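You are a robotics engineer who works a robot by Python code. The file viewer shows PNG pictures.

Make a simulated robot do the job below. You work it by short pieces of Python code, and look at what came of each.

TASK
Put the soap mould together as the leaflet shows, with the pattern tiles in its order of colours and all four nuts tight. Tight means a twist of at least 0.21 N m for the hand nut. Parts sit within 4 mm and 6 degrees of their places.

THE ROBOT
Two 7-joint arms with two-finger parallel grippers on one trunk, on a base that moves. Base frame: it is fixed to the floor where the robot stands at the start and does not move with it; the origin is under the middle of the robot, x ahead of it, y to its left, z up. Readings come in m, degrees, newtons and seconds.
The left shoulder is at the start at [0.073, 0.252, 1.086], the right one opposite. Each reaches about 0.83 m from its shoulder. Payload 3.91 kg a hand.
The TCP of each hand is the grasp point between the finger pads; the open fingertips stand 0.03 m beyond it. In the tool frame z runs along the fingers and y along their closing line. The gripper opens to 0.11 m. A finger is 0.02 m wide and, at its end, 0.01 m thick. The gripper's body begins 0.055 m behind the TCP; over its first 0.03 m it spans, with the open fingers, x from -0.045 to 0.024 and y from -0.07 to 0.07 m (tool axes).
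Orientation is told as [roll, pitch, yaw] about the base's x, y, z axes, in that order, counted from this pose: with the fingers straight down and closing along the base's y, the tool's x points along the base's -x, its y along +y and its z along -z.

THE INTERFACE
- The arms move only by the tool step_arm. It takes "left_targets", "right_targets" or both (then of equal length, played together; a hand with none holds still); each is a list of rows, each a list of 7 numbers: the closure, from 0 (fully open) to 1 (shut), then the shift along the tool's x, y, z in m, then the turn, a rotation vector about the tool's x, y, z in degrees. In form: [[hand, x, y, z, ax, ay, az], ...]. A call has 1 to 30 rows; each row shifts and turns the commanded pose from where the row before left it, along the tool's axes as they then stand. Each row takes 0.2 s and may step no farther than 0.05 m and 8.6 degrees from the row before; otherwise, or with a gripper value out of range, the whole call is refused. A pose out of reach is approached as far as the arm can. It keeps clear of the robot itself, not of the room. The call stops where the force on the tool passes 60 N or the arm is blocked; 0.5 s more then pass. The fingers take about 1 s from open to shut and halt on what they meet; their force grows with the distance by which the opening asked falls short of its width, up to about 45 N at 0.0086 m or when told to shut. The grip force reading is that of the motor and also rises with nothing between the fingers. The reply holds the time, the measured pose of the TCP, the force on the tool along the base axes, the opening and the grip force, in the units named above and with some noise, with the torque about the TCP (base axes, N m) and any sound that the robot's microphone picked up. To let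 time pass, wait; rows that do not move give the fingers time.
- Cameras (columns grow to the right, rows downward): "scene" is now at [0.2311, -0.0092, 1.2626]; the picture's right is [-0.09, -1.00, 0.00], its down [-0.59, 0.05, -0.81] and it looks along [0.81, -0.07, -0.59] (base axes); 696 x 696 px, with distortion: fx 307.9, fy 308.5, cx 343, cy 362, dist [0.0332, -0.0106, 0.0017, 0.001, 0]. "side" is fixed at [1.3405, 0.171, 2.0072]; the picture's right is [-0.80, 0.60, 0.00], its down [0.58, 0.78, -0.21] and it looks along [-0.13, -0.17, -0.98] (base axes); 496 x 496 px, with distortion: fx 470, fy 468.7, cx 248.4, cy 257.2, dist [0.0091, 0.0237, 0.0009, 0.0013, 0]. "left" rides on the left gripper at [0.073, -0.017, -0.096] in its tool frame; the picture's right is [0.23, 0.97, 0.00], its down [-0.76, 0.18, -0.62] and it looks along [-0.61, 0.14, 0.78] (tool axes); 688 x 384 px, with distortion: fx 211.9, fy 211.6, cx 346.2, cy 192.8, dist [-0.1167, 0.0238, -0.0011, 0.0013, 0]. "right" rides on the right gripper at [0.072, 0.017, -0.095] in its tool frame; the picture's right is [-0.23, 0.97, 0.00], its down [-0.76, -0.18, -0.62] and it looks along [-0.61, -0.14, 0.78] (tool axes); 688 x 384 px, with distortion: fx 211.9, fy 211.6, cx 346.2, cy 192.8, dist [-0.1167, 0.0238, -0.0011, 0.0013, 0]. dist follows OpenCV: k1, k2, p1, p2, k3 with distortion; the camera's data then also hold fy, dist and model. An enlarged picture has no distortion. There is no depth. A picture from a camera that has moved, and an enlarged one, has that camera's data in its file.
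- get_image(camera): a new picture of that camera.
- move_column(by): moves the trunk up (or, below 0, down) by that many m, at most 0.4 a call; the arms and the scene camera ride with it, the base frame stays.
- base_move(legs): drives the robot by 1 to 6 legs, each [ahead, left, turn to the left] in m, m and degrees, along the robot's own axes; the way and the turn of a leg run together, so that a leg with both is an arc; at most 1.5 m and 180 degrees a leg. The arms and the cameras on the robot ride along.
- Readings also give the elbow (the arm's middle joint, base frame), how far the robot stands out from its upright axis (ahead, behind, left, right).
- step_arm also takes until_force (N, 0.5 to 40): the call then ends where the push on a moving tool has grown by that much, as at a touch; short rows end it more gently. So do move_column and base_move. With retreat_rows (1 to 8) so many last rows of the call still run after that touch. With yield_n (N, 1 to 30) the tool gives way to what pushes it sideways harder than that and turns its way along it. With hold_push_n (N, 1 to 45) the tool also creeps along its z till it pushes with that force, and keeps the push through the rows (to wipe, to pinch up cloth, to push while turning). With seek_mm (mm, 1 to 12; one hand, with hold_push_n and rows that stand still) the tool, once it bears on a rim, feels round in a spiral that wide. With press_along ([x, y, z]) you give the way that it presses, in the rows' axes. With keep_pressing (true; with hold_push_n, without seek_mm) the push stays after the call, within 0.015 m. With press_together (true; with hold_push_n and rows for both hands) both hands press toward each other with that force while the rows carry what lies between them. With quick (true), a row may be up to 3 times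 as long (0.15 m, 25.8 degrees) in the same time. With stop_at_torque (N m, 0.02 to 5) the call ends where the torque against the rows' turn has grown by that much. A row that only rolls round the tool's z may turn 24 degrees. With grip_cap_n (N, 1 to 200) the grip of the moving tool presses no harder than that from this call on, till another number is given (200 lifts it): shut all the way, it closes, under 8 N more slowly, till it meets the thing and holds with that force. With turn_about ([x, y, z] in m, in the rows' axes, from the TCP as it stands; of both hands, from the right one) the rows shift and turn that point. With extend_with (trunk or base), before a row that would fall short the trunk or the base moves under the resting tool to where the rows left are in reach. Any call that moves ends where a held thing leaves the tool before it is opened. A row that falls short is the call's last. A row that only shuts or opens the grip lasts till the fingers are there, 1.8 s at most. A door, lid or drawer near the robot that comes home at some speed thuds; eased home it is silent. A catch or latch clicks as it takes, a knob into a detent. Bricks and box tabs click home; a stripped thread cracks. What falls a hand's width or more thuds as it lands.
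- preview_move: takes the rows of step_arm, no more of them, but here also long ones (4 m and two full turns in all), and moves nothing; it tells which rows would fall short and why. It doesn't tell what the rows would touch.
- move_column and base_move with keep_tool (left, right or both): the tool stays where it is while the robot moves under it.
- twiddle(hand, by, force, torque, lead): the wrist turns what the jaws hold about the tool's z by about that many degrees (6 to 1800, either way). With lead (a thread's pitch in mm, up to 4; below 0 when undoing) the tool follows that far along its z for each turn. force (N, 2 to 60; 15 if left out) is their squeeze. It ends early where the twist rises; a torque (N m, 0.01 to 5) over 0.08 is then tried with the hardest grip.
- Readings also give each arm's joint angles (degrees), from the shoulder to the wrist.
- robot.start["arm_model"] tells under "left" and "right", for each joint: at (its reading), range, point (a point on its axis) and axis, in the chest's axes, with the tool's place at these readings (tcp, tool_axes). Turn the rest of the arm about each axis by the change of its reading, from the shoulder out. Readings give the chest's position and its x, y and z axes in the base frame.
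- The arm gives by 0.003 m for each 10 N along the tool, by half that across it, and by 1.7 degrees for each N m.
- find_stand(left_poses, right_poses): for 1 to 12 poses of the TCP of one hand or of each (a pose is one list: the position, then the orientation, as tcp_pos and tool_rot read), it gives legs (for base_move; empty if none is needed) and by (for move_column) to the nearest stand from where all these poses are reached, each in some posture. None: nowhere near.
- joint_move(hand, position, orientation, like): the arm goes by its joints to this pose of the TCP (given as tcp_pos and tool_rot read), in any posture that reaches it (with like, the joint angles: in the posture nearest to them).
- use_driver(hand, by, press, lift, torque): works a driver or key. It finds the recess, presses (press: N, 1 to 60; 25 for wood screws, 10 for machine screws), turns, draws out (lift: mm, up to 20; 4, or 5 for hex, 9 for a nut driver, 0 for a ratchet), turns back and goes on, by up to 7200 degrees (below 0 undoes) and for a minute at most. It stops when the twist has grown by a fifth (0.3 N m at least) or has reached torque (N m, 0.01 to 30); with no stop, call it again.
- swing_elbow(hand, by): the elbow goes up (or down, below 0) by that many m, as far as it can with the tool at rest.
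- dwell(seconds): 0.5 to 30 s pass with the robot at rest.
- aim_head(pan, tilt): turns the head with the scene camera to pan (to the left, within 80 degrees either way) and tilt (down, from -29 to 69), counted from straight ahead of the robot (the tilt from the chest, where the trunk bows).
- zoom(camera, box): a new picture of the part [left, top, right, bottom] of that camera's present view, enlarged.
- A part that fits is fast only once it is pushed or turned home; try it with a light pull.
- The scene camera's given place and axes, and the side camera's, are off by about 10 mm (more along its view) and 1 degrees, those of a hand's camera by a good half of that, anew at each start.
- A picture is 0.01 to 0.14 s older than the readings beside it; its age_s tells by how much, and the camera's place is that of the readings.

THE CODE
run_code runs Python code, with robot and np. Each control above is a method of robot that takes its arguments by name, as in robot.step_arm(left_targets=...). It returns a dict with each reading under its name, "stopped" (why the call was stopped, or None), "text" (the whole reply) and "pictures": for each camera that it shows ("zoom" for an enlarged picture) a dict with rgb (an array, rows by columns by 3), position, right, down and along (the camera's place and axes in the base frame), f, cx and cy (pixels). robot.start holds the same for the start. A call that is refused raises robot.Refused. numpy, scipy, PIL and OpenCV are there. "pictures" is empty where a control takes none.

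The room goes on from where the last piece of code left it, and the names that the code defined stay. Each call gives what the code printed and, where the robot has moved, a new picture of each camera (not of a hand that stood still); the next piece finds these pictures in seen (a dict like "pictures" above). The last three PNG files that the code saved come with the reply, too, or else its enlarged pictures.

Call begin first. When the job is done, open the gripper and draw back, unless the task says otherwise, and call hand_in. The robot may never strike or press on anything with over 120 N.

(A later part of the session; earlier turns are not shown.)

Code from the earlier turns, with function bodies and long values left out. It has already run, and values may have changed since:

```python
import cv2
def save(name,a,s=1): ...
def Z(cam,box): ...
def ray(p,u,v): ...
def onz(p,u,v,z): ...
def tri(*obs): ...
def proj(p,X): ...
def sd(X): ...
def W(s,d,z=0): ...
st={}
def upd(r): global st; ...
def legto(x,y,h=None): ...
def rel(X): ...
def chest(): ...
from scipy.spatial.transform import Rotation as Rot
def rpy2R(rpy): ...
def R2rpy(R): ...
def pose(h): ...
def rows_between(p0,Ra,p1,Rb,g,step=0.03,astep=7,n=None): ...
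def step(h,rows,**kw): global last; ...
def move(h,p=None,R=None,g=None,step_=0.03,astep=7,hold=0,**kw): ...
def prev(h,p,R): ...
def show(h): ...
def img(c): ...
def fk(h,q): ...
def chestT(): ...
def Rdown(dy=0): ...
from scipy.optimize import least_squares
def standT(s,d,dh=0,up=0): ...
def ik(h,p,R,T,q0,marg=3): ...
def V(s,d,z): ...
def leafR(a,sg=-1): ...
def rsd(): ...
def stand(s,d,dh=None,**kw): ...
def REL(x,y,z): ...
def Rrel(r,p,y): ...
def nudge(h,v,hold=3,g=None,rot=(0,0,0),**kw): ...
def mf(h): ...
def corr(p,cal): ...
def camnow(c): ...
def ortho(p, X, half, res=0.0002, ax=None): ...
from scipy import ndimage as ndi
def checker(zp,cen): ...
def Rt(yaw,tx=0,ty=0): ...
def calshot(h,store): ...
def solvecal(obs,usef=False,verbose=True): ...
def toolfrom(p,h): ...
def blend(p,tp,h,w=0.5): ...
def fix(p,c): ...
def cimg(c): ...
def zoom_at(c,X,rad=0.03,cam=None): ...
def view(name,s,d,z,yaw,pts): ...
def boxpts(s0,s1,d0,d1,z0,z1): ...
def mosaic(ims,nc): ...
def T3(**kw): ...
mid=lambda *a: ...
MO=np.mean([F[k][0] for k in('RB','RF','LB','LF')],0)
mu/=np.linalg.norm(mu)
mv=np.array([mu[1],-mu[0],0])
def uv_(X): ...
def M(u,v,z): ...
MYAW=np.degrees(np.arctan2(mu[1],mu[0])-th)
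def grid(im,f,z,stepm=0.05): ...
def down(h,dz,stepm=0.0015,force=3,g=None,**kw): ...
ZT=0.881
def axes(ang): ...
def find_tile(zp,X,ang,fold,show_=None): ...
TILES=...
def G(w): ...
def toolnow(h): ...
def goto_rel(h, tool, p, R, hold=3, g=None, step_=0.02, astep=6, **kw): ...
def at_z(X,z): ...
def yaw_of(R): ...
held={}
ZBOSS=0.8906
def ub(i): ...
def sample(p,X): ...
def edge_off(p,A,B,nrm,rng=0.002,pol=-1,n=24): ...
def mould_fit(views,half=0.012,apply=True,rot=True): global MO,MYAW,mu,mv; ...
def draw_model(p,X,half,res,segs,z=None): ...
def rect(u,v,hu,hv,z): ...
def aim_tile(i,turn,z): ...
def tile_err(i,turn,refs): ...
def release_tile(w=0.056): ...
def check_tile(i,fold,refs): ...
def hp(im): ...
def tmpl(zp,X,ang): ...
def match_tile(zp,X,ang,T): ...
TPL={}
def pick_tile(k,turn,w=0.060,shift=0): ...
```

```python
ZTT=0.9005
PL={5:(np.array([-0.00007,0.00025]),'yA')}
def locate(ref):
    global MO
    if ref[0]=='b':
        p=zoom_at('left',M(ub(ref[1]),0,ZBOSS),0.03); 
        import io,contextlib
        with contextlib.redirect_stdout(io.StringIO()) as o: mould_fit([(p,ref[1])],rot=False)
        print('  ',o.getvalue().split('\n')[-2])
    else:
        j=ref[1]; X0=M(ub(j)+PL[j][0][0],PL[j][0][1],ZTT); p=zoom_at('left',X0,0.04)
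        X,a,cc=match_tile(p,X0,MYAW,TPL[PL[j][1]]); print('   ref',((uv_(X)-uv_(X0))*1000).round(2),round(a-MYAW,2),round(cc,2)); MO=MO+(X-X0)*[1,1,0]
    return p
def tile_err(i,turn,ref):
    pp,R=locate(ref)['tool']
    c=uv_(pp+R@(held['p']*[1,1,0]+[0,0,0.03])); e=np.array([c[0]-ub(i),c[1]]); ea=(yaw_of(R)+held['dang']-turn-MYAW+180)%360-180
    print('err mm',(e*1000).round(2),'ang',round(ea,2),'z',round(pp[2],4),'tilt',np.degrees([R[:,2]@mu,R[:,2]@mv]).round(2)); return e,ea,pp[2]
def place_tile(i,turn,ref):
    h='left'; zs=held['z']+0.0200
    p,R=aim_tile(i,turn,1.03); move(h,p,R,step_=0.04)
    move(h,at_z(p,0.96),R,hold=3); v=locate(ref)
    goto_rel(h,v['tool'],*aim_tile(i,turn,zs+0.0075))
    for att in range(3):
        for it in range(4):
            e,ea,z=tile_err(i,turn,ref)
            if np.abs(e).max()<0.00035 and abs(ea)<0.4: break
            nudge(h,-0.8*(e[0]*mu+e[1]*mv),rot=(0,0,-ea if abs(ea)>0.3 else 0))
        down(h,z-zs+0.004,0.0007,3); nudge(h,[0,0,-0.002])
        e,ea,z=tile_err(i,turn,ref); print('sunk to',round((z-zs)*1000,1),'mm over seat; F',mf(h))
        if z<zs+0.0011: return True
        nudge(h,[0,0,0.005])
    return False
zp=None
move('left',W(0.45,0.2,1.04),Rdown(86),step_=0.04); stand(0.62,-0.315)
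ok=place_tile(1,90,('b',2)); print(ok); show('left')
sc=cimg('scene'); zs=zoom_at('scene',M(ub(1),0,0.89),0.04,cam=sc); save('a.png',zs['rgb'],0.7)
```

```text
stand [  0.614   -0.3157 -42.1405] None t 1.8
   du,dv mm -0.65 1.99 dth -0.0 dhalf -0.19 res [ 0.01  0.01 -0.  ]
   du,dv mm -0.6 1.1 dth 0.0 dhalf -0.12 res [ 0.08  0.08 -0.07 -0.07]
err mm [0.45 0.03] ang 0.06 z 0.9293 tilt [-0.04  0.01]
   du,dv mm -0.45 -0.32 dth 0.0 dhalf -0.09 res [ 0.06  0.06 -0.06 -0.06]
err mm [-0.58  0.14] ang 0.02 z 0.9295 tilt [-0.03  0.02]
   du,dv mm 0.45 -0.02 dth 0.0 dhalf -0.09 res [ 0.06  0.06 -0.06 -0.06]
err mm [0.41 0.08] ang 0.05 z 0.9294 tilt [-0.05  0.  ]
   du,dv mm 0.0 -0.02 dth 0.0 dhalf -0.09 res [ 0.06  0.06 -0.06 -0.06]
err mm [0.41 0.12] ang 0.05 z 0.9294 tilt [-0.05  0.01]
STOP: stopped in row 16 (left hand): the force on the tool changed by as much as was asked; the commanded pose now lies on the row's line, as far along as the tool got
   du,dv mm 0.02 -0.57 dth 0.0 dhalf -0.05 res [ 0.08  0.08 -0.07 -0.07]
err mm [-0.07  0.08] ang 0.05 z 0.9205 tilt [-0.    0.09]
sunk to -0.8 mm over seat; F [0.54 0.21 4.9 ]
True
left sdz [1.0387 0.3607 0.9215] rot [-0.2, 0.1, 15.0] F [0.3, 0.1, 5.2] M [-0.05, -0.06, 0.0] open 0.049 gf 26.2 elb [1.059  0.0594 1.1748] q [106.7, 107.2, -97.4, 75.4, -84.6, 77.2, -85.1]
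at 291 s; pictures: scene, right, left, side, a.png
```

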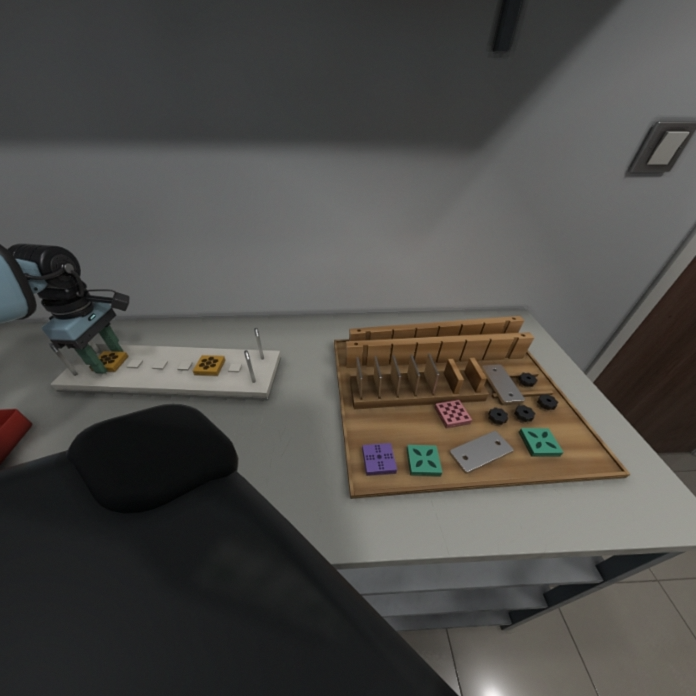

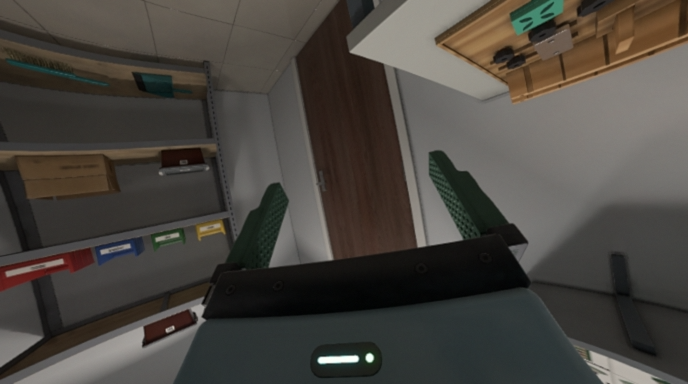

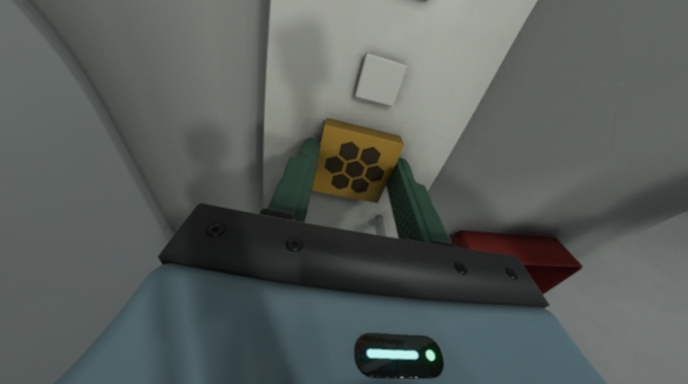

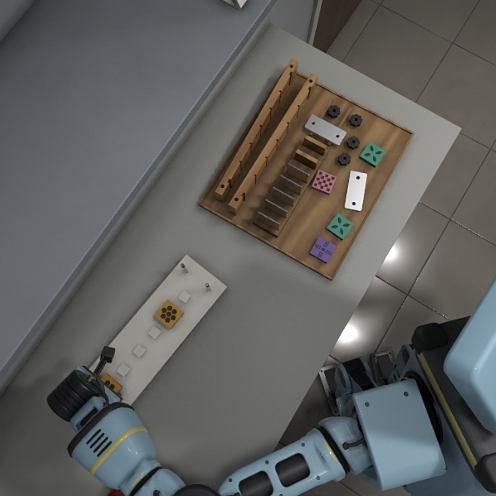

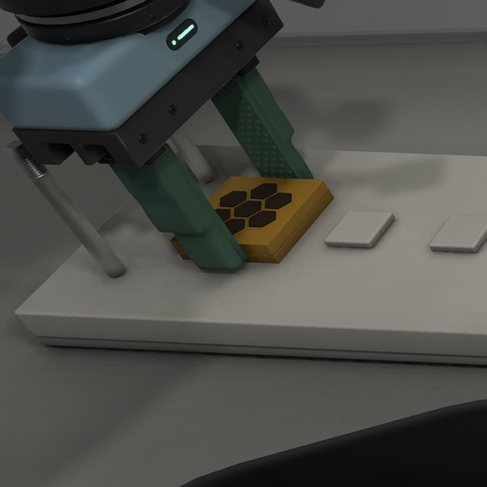

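```python
_edge_off=edge_off
def edge_off(p,A,B,nrm,rng=0.0035,pol=-1,n=24): return _edge_off(p,A,B,nrm,rng,pol,n)
def finish_tile(i,ref):
    release_tile(); nudge('left',[0,0,0.03]); locate(ref)
    p=zoom_at('left',M(ub(i),0,ZTT),0.04); X,a,cc=match_tile(p,M(ub(i),0,ZTT),MYAW,TPL[held['k']]); e=uv_(X)[:2]-[ub(i),0]
    PL[i]=(e,held['k']); print('PLACED',i,(e*1000).round(2),round(a-MYAW,2),round(cc,2))
    move('left',at_z(pose('left')[0],1.03))
TPL['yA']=TPL['yB']
finish_tile(1,('b',2))
if pick_tile('pu',90):
    ok=place_tile(2,90,('b',3)); print(ok)
    if ok: finish_tile(2,('b',3))
```

```text
du,dv mm 0.87 0.52 dth 0.0 dhalf -0.12 res [ 0.05  0.05 -0.05 -0.05]
PLACED 1 [-0.42 -0.44] -0.02 0.97
tile [0.4798 0.1194 0.881 ] 3.655951213185567
tile [0.4801 0.1216 0.881 ] 3.628233673785239 0.979383976092377 tool [0.4805 0.1225 0.9206]
left sdz [0.4794 0.1213 0.8993] rot [0.0, -0.3, 23.2] F [-0.4, 0.5, 0.6] M [-0.03, 0.02, 0.01] open 0.049 gf 22.1 elb [0.7685 0.2204 1.1078] q [98.2, 46.3, -87.3, 118.6, -102.7, 88.0, 27.8]
held {'k': 'pu', 'p': array([-0.0005,  0.0006,  0.0187]), 'dang': np.float64(0.35748512953620093), 'turn': 0, 'fold': 4, 'z': np.float64(0.8996803876482117)} 0.9527366163438097
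   du,dv mm -0.27 0.45 dth 0.0 dhalf -0.06 res [ 0.06  0.06 -0.06 -0.06]
   du,dv mm -0.77 -1.37 dth 0.0 dhalf -0.1 res [ 0.08  0.08 -0.07 -0.07]
err mm [1.53 0.52] ang 0.38 z 0.9266 tilt [ 0.03 -0.18]
   du,dv mm 0.4 0.95 dth 0.0 dhalf -0.12 res [ 0.08  0.08 -0.07 -0.07]
err mm [-0.35 -0.44] ang -0.19 z 0.9262 tilt [-0.04 -0.2 ]
   du,dv mm -0.25 -1.37 dth 0.0 dhalf -0.09 res [ 0.06  0.06 -0.06 -0.06]
err mm [-0.43  0.67] ang -0.22 z 0.9264 tilt [ 0.03 -0.2 ]
   du,dv mm 0.05 0.02 dth 0.0 dhalf -0.09 res [ 0.06  0.06 -0.06 -0.06]
err mm [-0.37  0.62] ang -0.21 z 0.9264 tilt [ 0.03 -0.21]
STOP: stopped in row 10 (left hand): the force on the tool changed by as much as was asked; the commanded pose now lies on the row's line, as far along as the tool got
   du,dv mm -0.42 0.45 dth -0.0 dhalf -0.16 res [ 0.07  0.07 -0.06 -0.06]
err mm [ 0.15 -0.99] ang 0.01 z 0.919 tilt [ 0.14 -0.08]
sunk to -0.7 mm over seat; F [ 2.28 -0.54 -0.16]
True
   du,dv mm 0.75 0.2 dth 0.0 dhalf -0.15 res [ 0.05  0.05 -0.05 -0.05]
PLACED 2 [-0.11 -0.43] -0.16 0.98
at 324 s; pictures: scene, left, side, a.png
```

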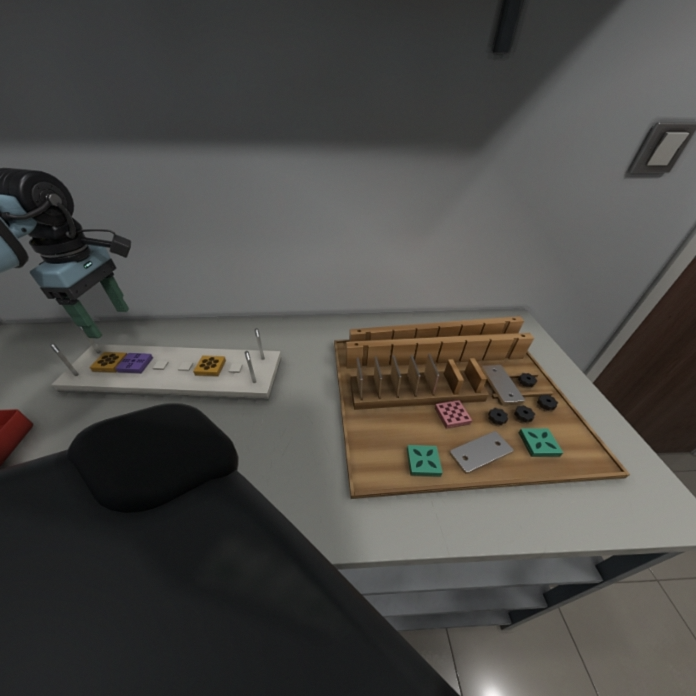

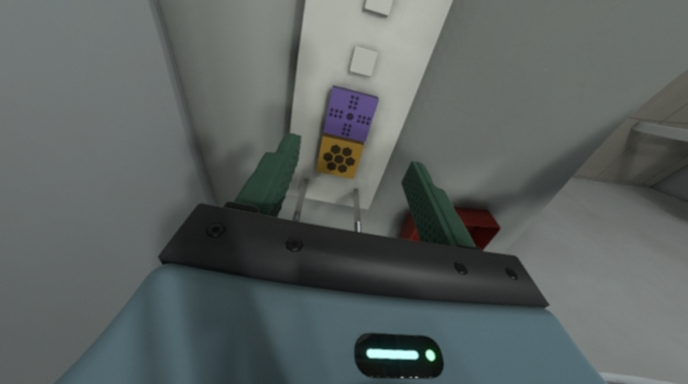

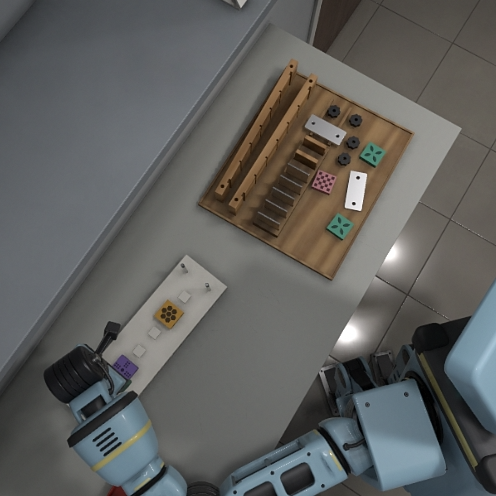

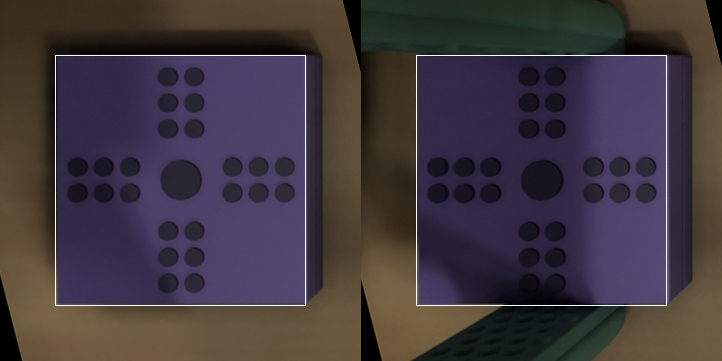

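```python
ok=False
if pick_tile('gA',0):
    ok=place_tile(3,90,('b',4)); print(ok)
    if ok: finish_tile(3,('b',4))
if ok and pick_tile('pk',0):
    ok=place_tile(4,90,('t',5)); print(ok)
    if ok: finish_tile(4,('t',5))
```

```text
tile [0.4058 0.1183 0.881 ] -2.830291292993736
tile [0.4047 0.1174 0.881 ] -2.918879738441121 0.9703635748396001 tool [0.4048 0.118  0.9203]
left sdz [0.406  0.1178 0.9008] rot [-0.4, -0.2, -73.3] F [-0.3, -0.2, -0.3] M [0.0, -0.03, 0.0] open 0.0495 gf 26.7 elb [0.6985 0.2125 1.0987] q [98.3, 34.3, -84.9, 106.0, -103.1, 89.7, -69.7]
held {'k': 'gA', 'p': array([0.0009, 0.0005, 0.0199]), 'dang': np.float64(0.284195053081703), 'turn': 0, 'fold': 4, 'z': np.float64(0.9008876160432708)} 0.9367366162104857
   du,dv mm -0.37 -0.5 dth 0.0 dhalf -0.18 res [ 0.09  0.09 -0.08 -0.08]
   du,dv mm 0.05 0.5 dth 0.0 dhalf -0.15 res [ 0.1  0.1 -0.1 -0.1]
err mm [0.49 0.07] ang 0.17 z 0.9283 tilt [-0.   -0.16]
   du,dv mm 0.5 -0.47 dth 0.0 dhalf -0.04 res [ 0.11  0.11 -0.11 -0.11]
err mm [-0.63  0.34] ang 0.14 z 0.9294 tilt [-0.03 -0.15]
   du,dv mm -0.05 0.05 dth 0.0 dhalf -0.05 res [ 0.1  0.1 -0.1 -0.1]
err mm [-0.59  0.28] ang 0.18 z 0.9294 tilt [-0.03 -0.15]
   du,dv mm 0.3 0.65 dth 0.0 dhalf -0.15 res [ 0.1  0.1 -0.1 -0.1]
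err mm [0.56 0.03] ang 0.22 z 0.9282 tilt [-0.01 -0.19]
STOP: stopped in row 10 (left hand): the force on the tool changed by as much as was asked; the commanded pose now lies on the row's line, as far along as the tool got
   du,dv mm -0.4 -0.42 dth 0.0 dhalf -0.11 res [ 0.09  0.09 -0.08 -0.08]
err mm [-0.17 -0.35] ang 0.2 z 0.9255 tilt [-0.27  0.04]
sunk to 4.6 mm over seat; F [-0.8  -0.11  3.91]
   du,dv mm 0.17 -0.45 dth 0.0 dhalf -0.13 res [ 0.09  0.09 -0.08 -0.08]
err mm [ 0.62 -0.63] ang 0.17 z 0.9282 tilt [-0.   -0.24]
   du,dv mm -0.57 0.8 dth 0.0 dhalf -0.18 res [ 0.09  0.09 -0.08 -0.08]
err mm [-0.16 -0.76] ang 0.23 z 0.9274 tilt [-0.04 -0.16]
   du,dv mm -0.27 -0.87 dth 0.0 dhalf -0.07 res [ 0.1  0.1 -0.1 -0.1]
err mm [-0.31  0.33] ang 0.15 z 0.9284 tilt [ 0.01 -0.21]
STOP: stopped in row 8 (left hand): the force on the tool changed by as much as was asked; the commanded pose now lies on the row's line, as far along as the tool got
   du,dv mm 0.92 0.55 dth 0.0 dhalf -0.18 res [ 0.09  0.09 -0.08 -0.08]
err mm [-0.12  0.  ] ang 0.27 z 0.9247 tilt [-0.17  0.03]
sunk to 3.8 mm over seat; F [0.75 0.7  4.6 ]
   du,dv mm -1.02 0.15 dth 0.0 dhalf -0.11 res [ 0.12  0.12 -0.11 -0.11]
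err mm [-0.23  0.19] ang 0.19 z 0.9282 tilt [-0.03 -0.22]
STOP: stopped in row 6 (left hand): the force on the tool changed by as much as was asked; the commanded pose now lies on the row's line, as far along as the tool got
   du,dv mm 0.25 0.22 dth 0.0 dhalf -0.08 res [ 0.12  0.12 -0.11 -0.11]
err mm [-0.23  0.32] ang 0.19 z 0.9257 tilt [-0.19 -0.21]
sunk to 4.8 mm over seat; F [-0.65  2.77  2.03]
False
at 358 s; pictures: scene, left, side, a.png
```

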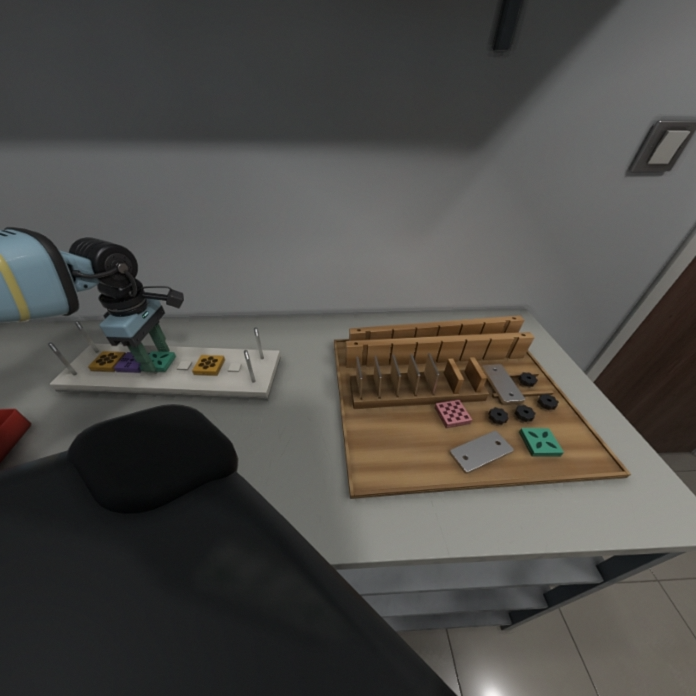

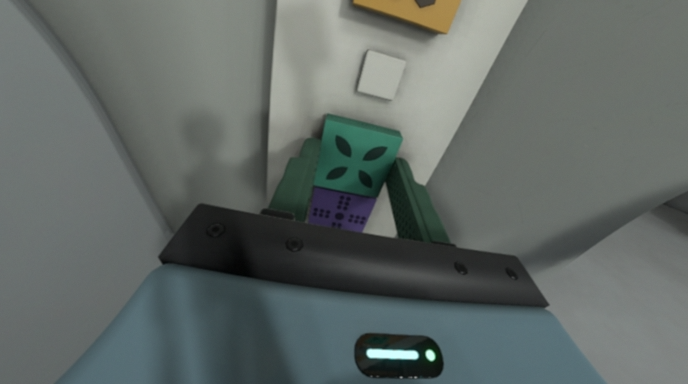

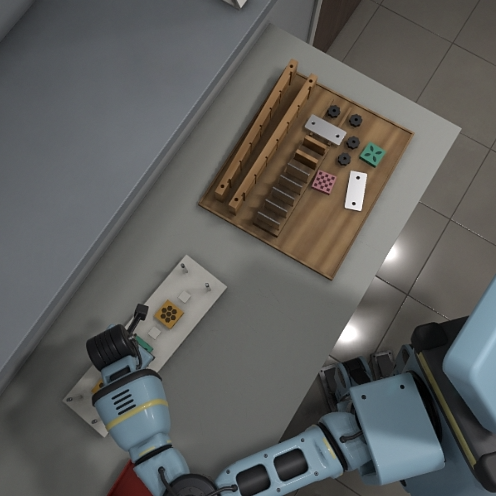

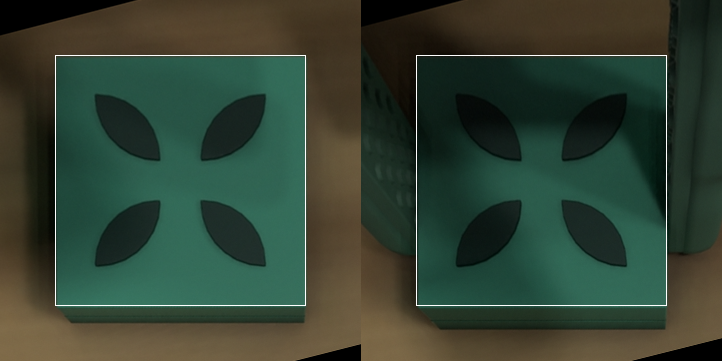

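```python
sc=cimg('scene'); zs=zoom_at('scene',M(ub(3),0,0.9),0.04,cam=sc)
pp,R=pose('left'); zp=zoom_at('left',pp+R[:,2]*0.02,0.045)
def held_pose(zp,T,x0=None):
    pp,R=zp['tool']; n=T.shape[0]; res=0.00012; c=(n-1)/2; m=26
    U,Vv=np.meshgrid(np.arange(m,n-m,2),np.arange(m,n-m,2)); Tt=T[m:n-m:2,m:n-m:2]
    g=np.log(cv2.GaussianBlur(zp['rgb'].astype(np.float32).sum(2),(0,0),1.2)+6); I=g-cv2.GaussianBlur(g,(0,0),5)
    L=np.stack([(U.ravel()-c)*res,(Vv.ravel()-c)*res,0*U.ravel()],1)
    def r(x,s):
        Q=(Rot.from_euler('xyz',x[3:],degrees=True).apply(L)+x[:3]/1000)@R.T+pp; uv=proj(zp,Q)
        J=ndi.map_coordinates(cv2.GaussianBlur(I,(0,0),s),[uv[:,1],uv[:,0]],order=1); K=cv2.GaussianBlur(Tt,(0,0),s*0.6).ravel()
        return J/J.std()-K/K.std()
    x=np.r_[held['p']*1000,0,0,0] if x0 is None else x0
    for s in (6,3,1): o=least_squares(r,x,args=(s,),diff_step=None,x_scale=1,jac='3-point',max_nfev=25); x=o.x
    return x,1-np.mean(o.fun**2)/2
print(held_pose(zp,TPL['gA']))
save('a.png',mosaic([zs['rgb'][150:550],zp['rgb']],2))
```

```text
(array([ 0.6494,  0.4699, 25.9569,  0.0126, -1.1306, -0.2561]), np.float32(0.86694694))
at 358 s; pictures: a.png
```

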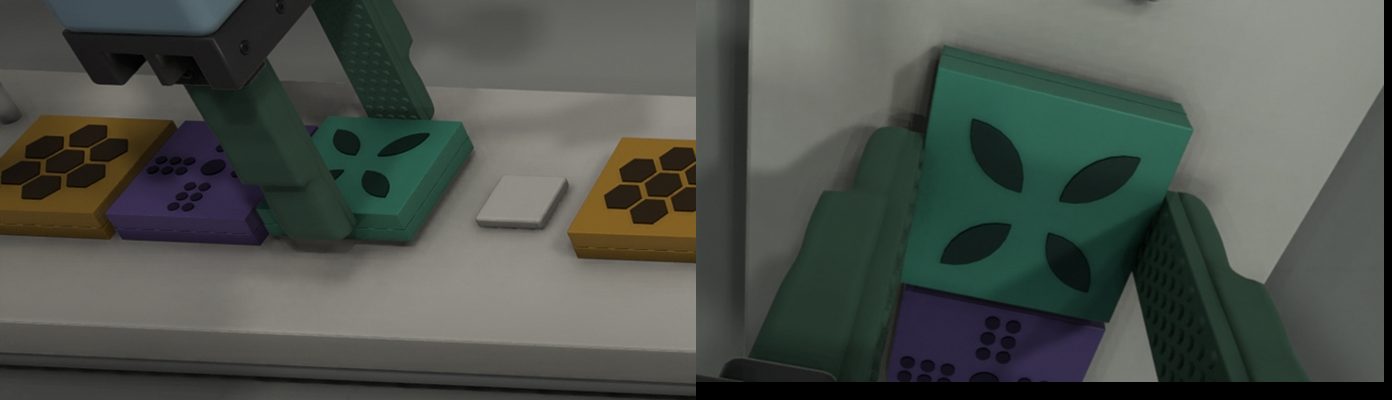

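```python
def rehold():
    pp,R=pose('left'); zp=zoom_at('left',pp+R[:,2]*0.02,0.045); x,cc=held_pose(zp,TPL[held['k']]); print('in hand',x.round(2),round(float(cc),2))
    if cc>0.6 and abs(x[2]/1000-held['p'][2])>0.0015: held['p']=x[:3]/1000; held['z']=ZT+x[2]/1000
rehold(); zs=held['z']+0.02
e,ea,z=tile_err(3,90,('b',4))
down('left',z-zs+0.004,0.0007,3); nudge('left',[0,0,-0.002]); e,ea,z=tile_err(3,90,('b',4)); print(z-zs,mf('left')); rehold()
finish_tile(3,('b',4))
sc=cimg('scene'); zs=zoom_at('scene',M(ub(3),0,0.9),0.1,cam=sc); save('a.png',zs['rgb'][200:500])
```

```text
in hand [ 0.64  0.47 25.98  0.03 -1.13 -0.25] 0.87
   du,dv mm -0.15 -0.02 dth 0.0 dhalf -0.08 res [ 0.12  0.12 -0.11 -0.11]
err mm [0.05 1.08] ang 0.17 z 0.9295 tilt [-0.04 -0.19]
STOP: stopped in row 8 (left hand): the force on the tool changed by as much as was asked; the commanded pose now lies on the row's line, as far along as the tool got
   du,dv mm -0.0 -0.85 dth 0.0 dhalf -0.1 res [ 0.1  0.1 -0.1 -0.1]
err mm [-0.01  0.35] ang 0.2 z 0.9257 tilt [-0.02 -0.  ]
-0.0013193828083224446 [2.11 0.78 4.58]
in hand [ 0.63  0.5  25.98 -0.01 -1.14 -0.26] 0.87
   du,dv mm 1.37 0.17 dth 0.0 dhalf -0.19 res [ 0.08  0.08 -0.07 -0.07]
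PLACED 3 [-0.61  0.4 ] 0.25 0.91
at 366 s; pictures: scene, left, side, a.png
```

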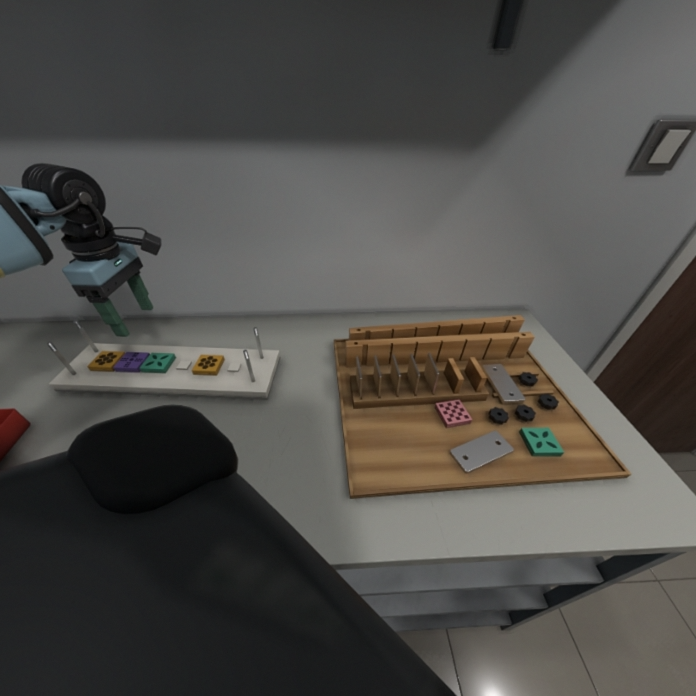

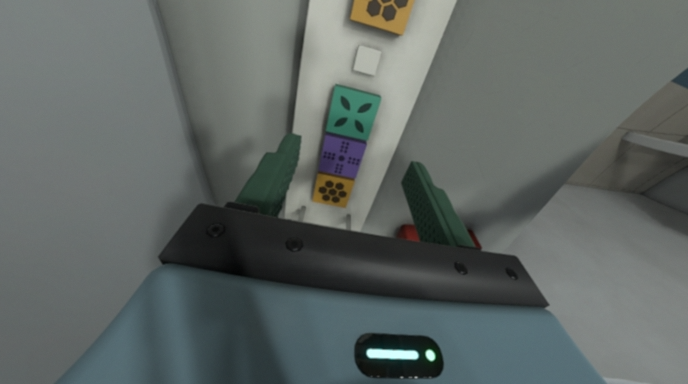

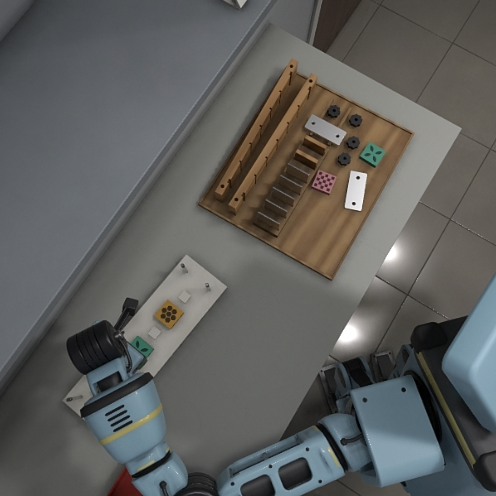

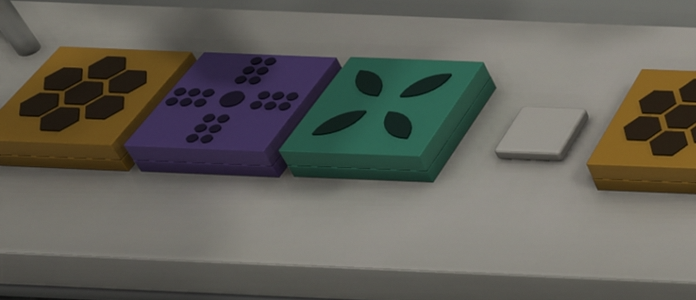

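```python
def place_tile(i,turn,ref,via=None):
    h='left'; rehold()
    if via is not None: move(h,*via,step_=0.03)
    p,R=aim_tile(i,turn,1.03); move(h,p,R,step_=0.03)
    move(h,at_z(p,0.96),R,hold=3); rehold(); zs=held['z']+0.0195; v=locate(ref)
    goto_rel(h,v['tool'],*aim_tile(i,turn,zs+0.008))
    for att in range(2):
        for it in range(3):
            e,ea,z=tile_err(i,turn,ref)
            if np.abs(e).max()<0.0005 and abs(ea)<0.5: break
            nudge(h,-0.8*(e[0]*mu+e[1]*mv),rot=(0,0,-ea if abs(ea)>0.4 else 0))
        down(h,z-zs+0.004,0.0007,3); nudge(h,[0,0,-0.002])
        e,ea,z=tile_err(i,turn,ref); print('sunk to',round((z-zs)*1000,1),'mm over seat; F',mf(h))
        if z<zs+0.0012: return True
        nudge(h,[0,0,0.005]); rehold(); zs=held['z']+0.0195
    return False
if pick_tile('pk',0):
    ok=place_tile(4,90,('t',5)); print(ok)
    if ok: finish_tile(4,('t',5))
```

```text
tile [0.327  0.2133 0.881 ] 11.28406894941093
tile [0.3264 0.2132 0.881 ] 11.367945935001835 0.9800416835142196 tool [0.3261 0.2143 0.92  ]
left sdz [0.3268 0.215  0.9011] rot [0.1, -0.3, -59.1] F [-0.7, 0.1, -0.1] M [-0.04, 0.01, 0.02] open 0.0493 gf 26.5 elb [0.6377 0.1918 1.1012] q [100.4, 22.5, -81.5, 72.9, -102.9, 89.8, -77.2]
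held {'k': 'pk', 'p': array([0.0005, 0.0005, 0.0209]), 'dang': np.float64(0.5241239867922545), 'turn': 0, 'fold': 4, 'z': np.float64(0.9019393683820492)} 0.964975624020114
in hand [ 0.76  0.3  21.31  0.45 -0.76 -0.31] 0.87
in hand [ 0.86  0.22 21.15  0.35 -0.58 -0.4 ] 0.89
   ref [-0.77  0.04  0.  ] 0.19 0.87
   ref [ 0.25 -0.74  0.  ] 0.16 0.94
err mm [0.35 0.56] ang 0.36 z 0.9298 tilt [ 0.28 -0.08]
   ref [-0.02  0.03  0.  ] 0.16 0.94
err mm [0.43 0.49] ang 0.37 z 0.93 tilt [ 0.28 -0.09]
STOP: stopped in row 16 (left hand): the force on the tool changed by as much as was asked; the commanded pose now lies on the row's line, as far along as the tool got
   ref [-0.26  0.8   0.  ] 0.21 0.9
err mm [0.19 0.17] ang 0.44 z 0.9205 tilt [0.33 0.01]
sunk to -1.0 mm over seat; F [2.64 0.52 4.69]
True
   ref [0.1  0.06 0.  ] 0.17 0.9
PLACED 4 [-0.88  0.69] 0.47 0.91
at 395 s; pictures: scene, left, side, a.png
```

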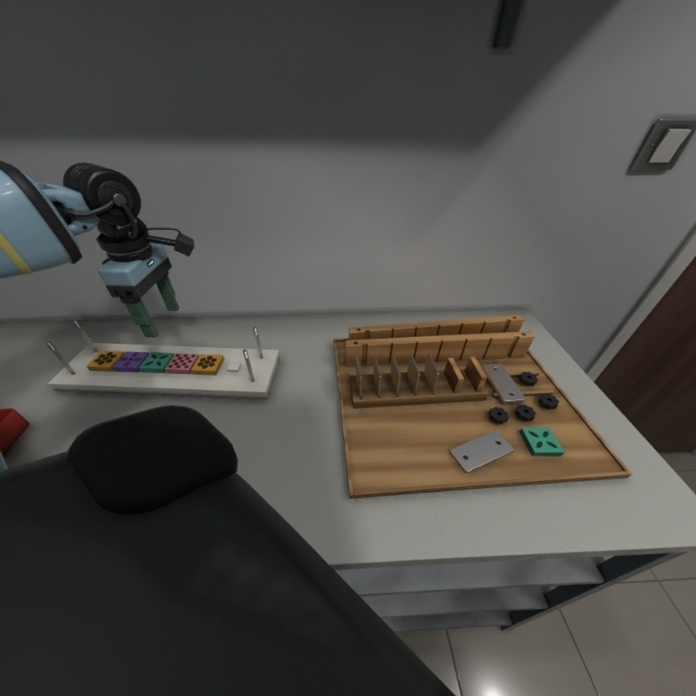

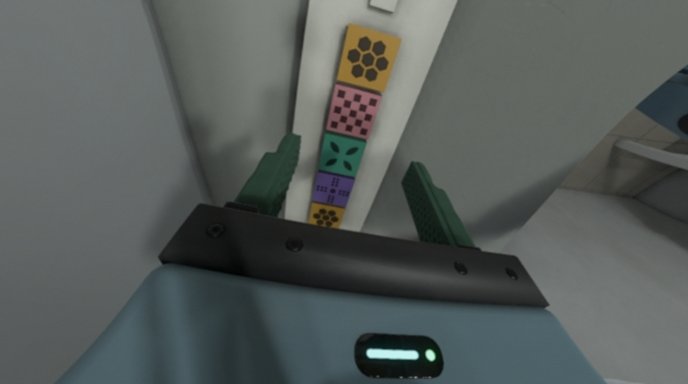

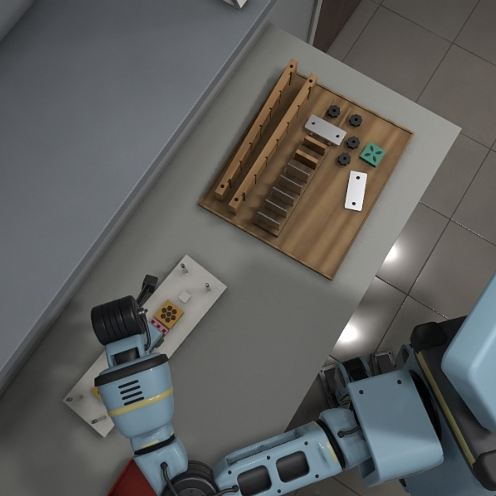

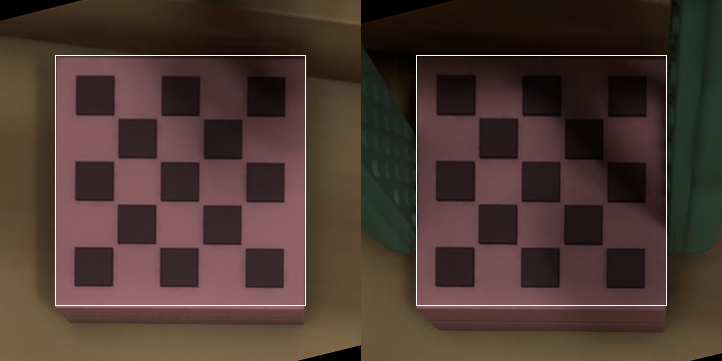

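```python
move('left',W(0.55,0.2,1.04),Rdown(45),step_=0.04); stand(0.5,-0.315)
if pick_tile('gB',0):
    move('left',W(0.45,0.22,1.04),Rdown(110),step_=0.03)
    ok=place_tile(6,270,('t',5),via=(W(0.65,0.3,1.04),Rdown(200))); print(ok); show('left')
    if ok: finish_tile(6,('t',5))
```

```text
stand [  0.5033  -0.3176 -41.9405] None t 1.7
tile [0.1943 0.145  0.881 ] -1.0243230042831009
tile [0.1943 0.1449 0.881 ] -1.0713497744725053 0.9392056906100859 tool [0.1939 0.1447 0.9211]
left sdz [0.1944 0.1455 0.901 ] rot [0.1, 0.1, -71.1] F [0.0, -1.2, 0.3] M [0.01, -0.02, 0.01] open 0.0494 gf 22.3 elb [0.4997 0.1791 1.1   ] q [101.4, 18.7, -84.6, 79.2, -101.5, 89.3, -78.5]
held {'k': 'gB', 'p': array([0.0002, 0.0041, 0.02  ]), 'dang': np.float64(-0.04983265195485842), 'turn': 0, 'fold': 4, 'z': np.float64(0.901001802673909)} 0.8847899397520997
in hand [-7.96  4.35 22.47  3.07  2.66  0.35] 0.46
in hand [ 5.67 -0.3   8.63  5.64 -3.44  3.63] 0.11
   ref [ 1.98 -1.77  0.  ] 0.13 0.83
   ref [-0.21  0.81  0.  ] 0.3 0.8
err mm [-0.59 -0.6 ] ang -0.26 z 0.9287 tilt [0.23 0.01]
   ref [-0.46  0.02  0.  ] 0.24 0.9
err mm [ 0.57 -0.95] ang -0.3 z 0.9313 tilt [0.24 0.14]
   ref [ 1.22 -0.2   0.  ] 0.17 0.83
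err mm [-0.52  0.31] ang -0.34 z 0.93 tilt [0.21 0.06]
STOP: stopped in row 11 (left hand): the force on the tool changed by as much as was asked; the commanded pose now lies on the row's line, as far along as the tool got
   ref [-0.89  0.43  0.  ] 0.31 0.91
err mm [0.14 0.18] ang -0.2 z 0.9261 tilt [0.28 0.24]
sunk to 5.6 mm over seat; F [0.39 0.37 4.51]
in hand [ -1.51   5.27  21.27   4.97 -16.45   1.2 ] 0.07
   ref [-0.27 -0.34  0.  ] 0.31 0.84
err mm [-0.04  0.47] ang -0.24 z 0.9278 tilt [0.25 0.09]
STOP: stopped in row 8 (left hand): the force on the tool changed by as much as was asked; the commanded pose now lies on the row's line, as far along as the tool got
   ref [0.51 0.82 0.  ] 0.28 0.88
err mm [-0.01  0.49] ang -0.24 z 0.9254 tilt [0.22 0.2 ]
sunk to 4.9 mm over seat; F [ 0.04 -0.17  4.13]
in hand [ -1.87   5.61  21.5    5.73 -15.42   1.68] 0.07
False
left sdz [0.7708 0.3336 0.9286] rot [0.1, 0.3, -165.0] F [0.3, 0.1, -1.2] M [0.03, 0.04, -0.03] open 0.0494 gf 22.1 elb [0.9301 0.0792 1.1835] q [99.2, 103.3, -88.2, 99.9, -89.0, 77.7, 123.9]
at 431 s; pictures: scene, right, left, side, a.png
```

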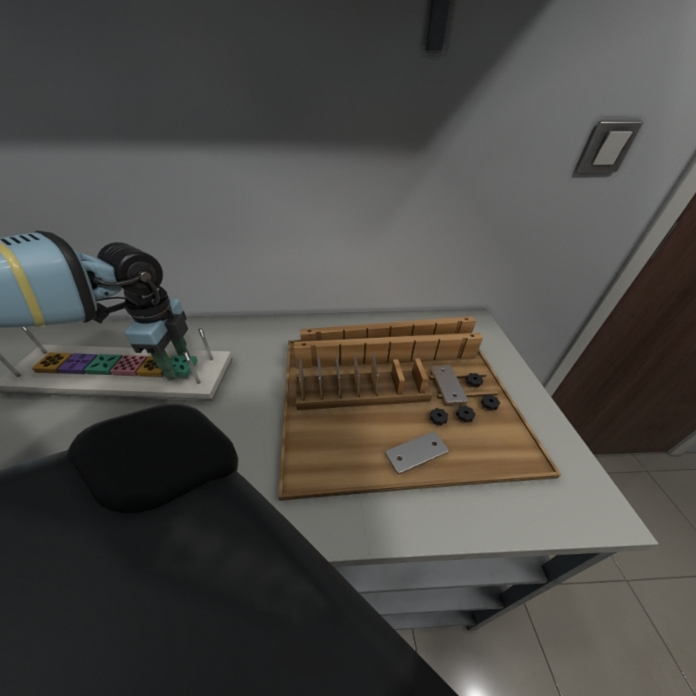

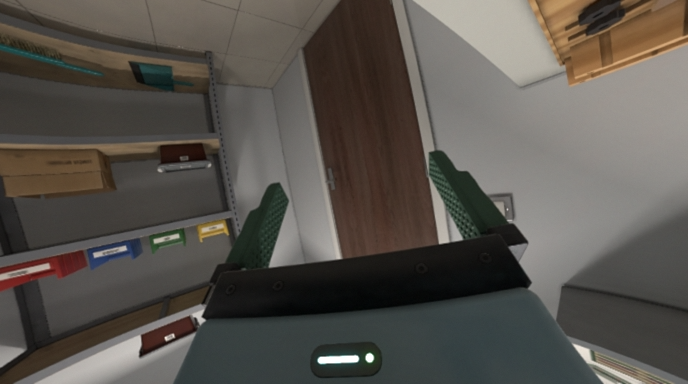

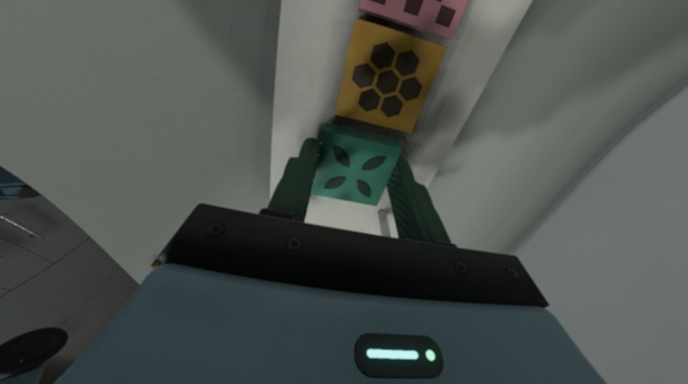

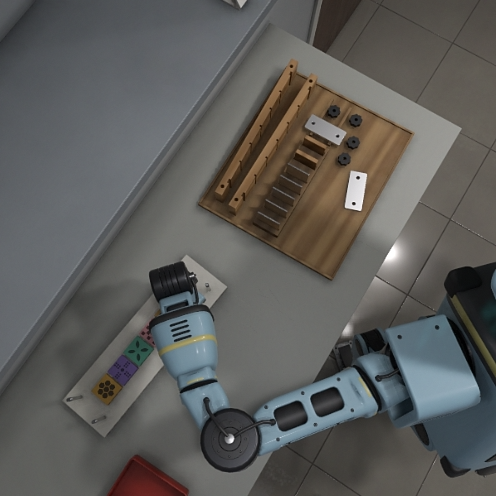

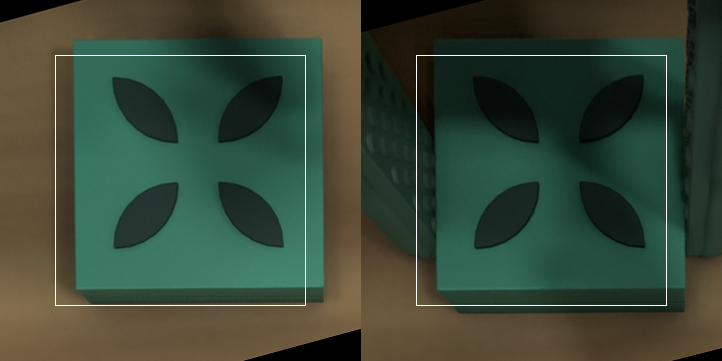

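```python
TPL['gB']=TPL['gA']; nudge('left',[0,0,0.002])
pp,R=pose('left'); zp=zoom_at('left',pp+R[:,2]*0.02,0.045)
res_=[held_pose(zp,TPL['gA'],np.array([x0,0.5,z0,0,0,0])) for x0,z0 in [(-3.3,20),(-3.3,25)]]; print(res_)
x,cc=max(res_,key=lambda a:a[1]); save('a.png',zp['rgb'])
```

```text
[(array([-3.4931,  0.5385, 20.3734,  0.1304, -1.0239, -0.2926]), np.float32(0.81669474)), (array([-3.4932,  0.5386, 20.3736,  0.1304, -1.0239, -0.2926]), np.float32(0.8166947))]
at 432 s; pictures: scene, side, a.png
```

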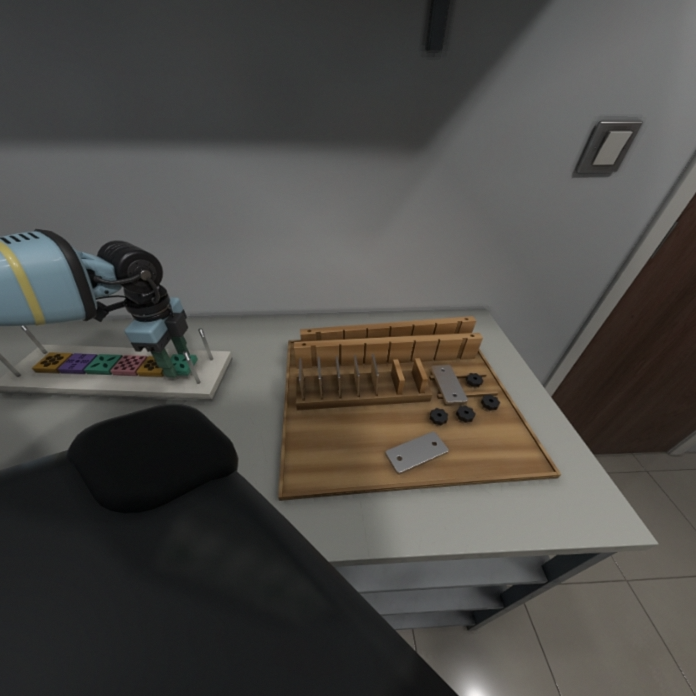

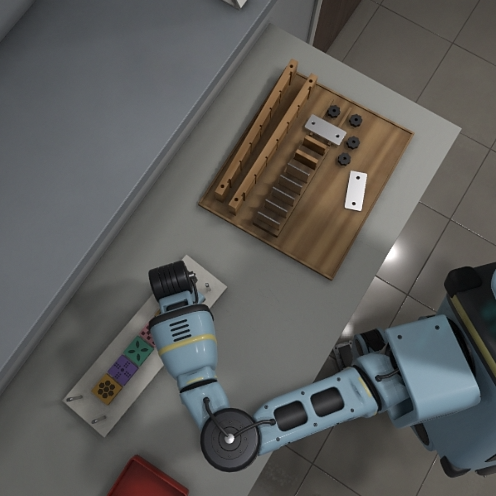

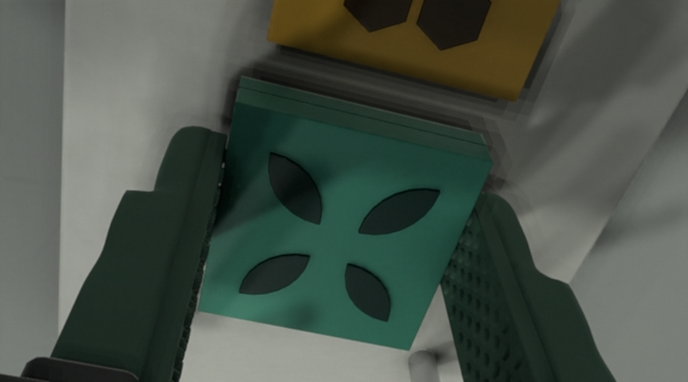

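```python
held['p']=np.array([-0.0035,0.0005,0.0202]); held['dang']=0.25; held['z']=0.9012; zs=held['z']+0.0195
for it in range(4):
    e,ea,z=tile_err(6,270,('t',5))
    if np.abs(e).max()<0.0005: break
    nudge('left',-0.9*(e[0]*mu+e[1]*mv))
down('left',z-zs+0.004,0.0007,3); nudge('left',[0,0,-0.002]); e,ea,z=tile_err(6,270,('t',5)); print(z-zs,mf('left'))
if z<zs+0.0012:
    finish_tile(6,('t',5))
    move('left',W(0.68,0.3,1.04),Rdown(180),step_=0.03); move('left',W(0.62,0.25,1.04),Rdown(90),step_=0.03,g=0)
    sc=cimg('scene'); zs=zoom_at('scene',M(0,0,0.9),0.2,cam=sc); save('a.png',zs['rgb'][230:470],1.5)
```

```text
ref [ 0.42 -0.85  0.  ] 0.24 0.89
err mm [-4.11 -2.89] ang 0.02 z 0.9315 tilt [0.25 0.04]
   ref [-0.87  0.28  0.  ] 0.28 0.87
err mm [-0.02 -0.99] ang 0.07 z 0.9311 tilt [0.21 0.07]
   ref [-0.13 -0.41  0.  ] 0.26 0.88
err mm [ 0.07 -0.07] ang 0.04 z 0.9311 tilt [0.2  0.11]
STOP: stopped in row 19 (left hand): the force on the tool changed by as much as was asked; the commanded pose now lies on the row's line, as far along as the tool got
   ref [ 0.39 -0.21  0.  ] 0.31 0.91
err mm [-0.21 -0.52] ang 0.07 z 0.9208 tilt [0.14 0.15]
0.00014516144247045393 [-0.33 -1.34  4.61]
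   ref [0.13 0.58 0.  ] 0.23 0.87
PLACED 6 [ 0.18 -0.34] 0.17 0.85
at 450 s; pictures: scene, left, side, a.png
```

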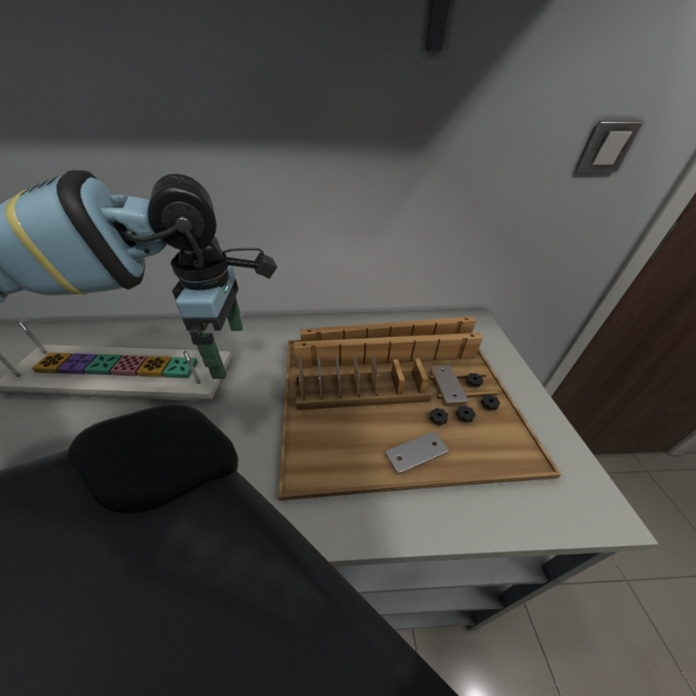

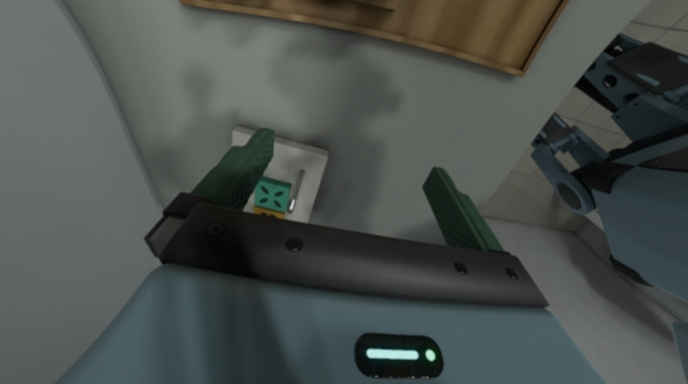

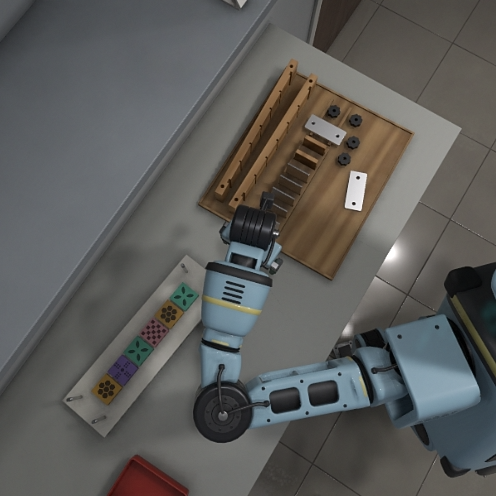

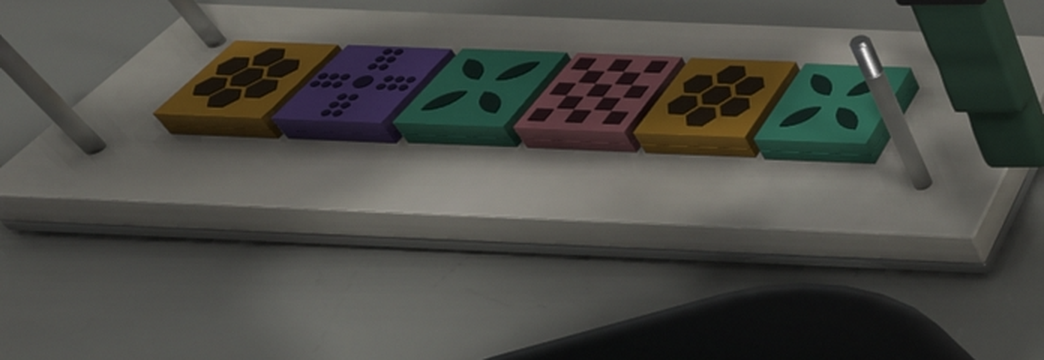

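```python
stand(0.36,-0.315,-50)
WV={}
def wview(name,s,d,z,yaw,pts):
    move('left',W(s,d,z),Rdown(yaw),hold=3,step_=0.04); WV[name]=zoom_at('left',np.array(pts))
Lw=boxpts(0.44,0.55,0.34,0.43,0.90,0.935); Rw=boxpts(0.11,0.22,0.37,0.46,0.90,0.935)
wview('L90',0.52,0.385,1.02,90,Lw); wview('L0',0.48,0.37,1.02,0,Lw); wview('R0',0.18,0.39,1.02,0,Rw); show('left'); wview('R90',0.2,0.41,1.02,90,Rw); show('left')
save('a.png',mosaic([WV[k]['rgb'] for k in ['L90','R90','L0','R0']],2))
```

```text
stand [  0.366   -0.3158 -50.1405] None t 2.4
left sdz [0.18   0.3863 1.022 ] rot [0.1, 0.1, -70.4] F [0.6, 0.0, -0.3] M [0.01, -0.02, 0.01] open 0.11 gf 0.1 elb [0.4489 0.2451 1.1493] q [105.4, 48.2, -68.0, 68.0, -101.0, 102.9, -112.4]
left sdz [0.2014 0.4123 1.0192] rot [0.2, 0.3, 19.4] F [0.2, 0.4, 0.2] M [-0.04, -0.01, 0.01] open 0.11 gf 0.1 elb [0.4506 0.2444 1.144 ] q [103.3, 48.6, -63.4, 63.3, -104.4, 103.7, -28.7]
at 463 s; pictures: scene, right, left, side, a.png
```

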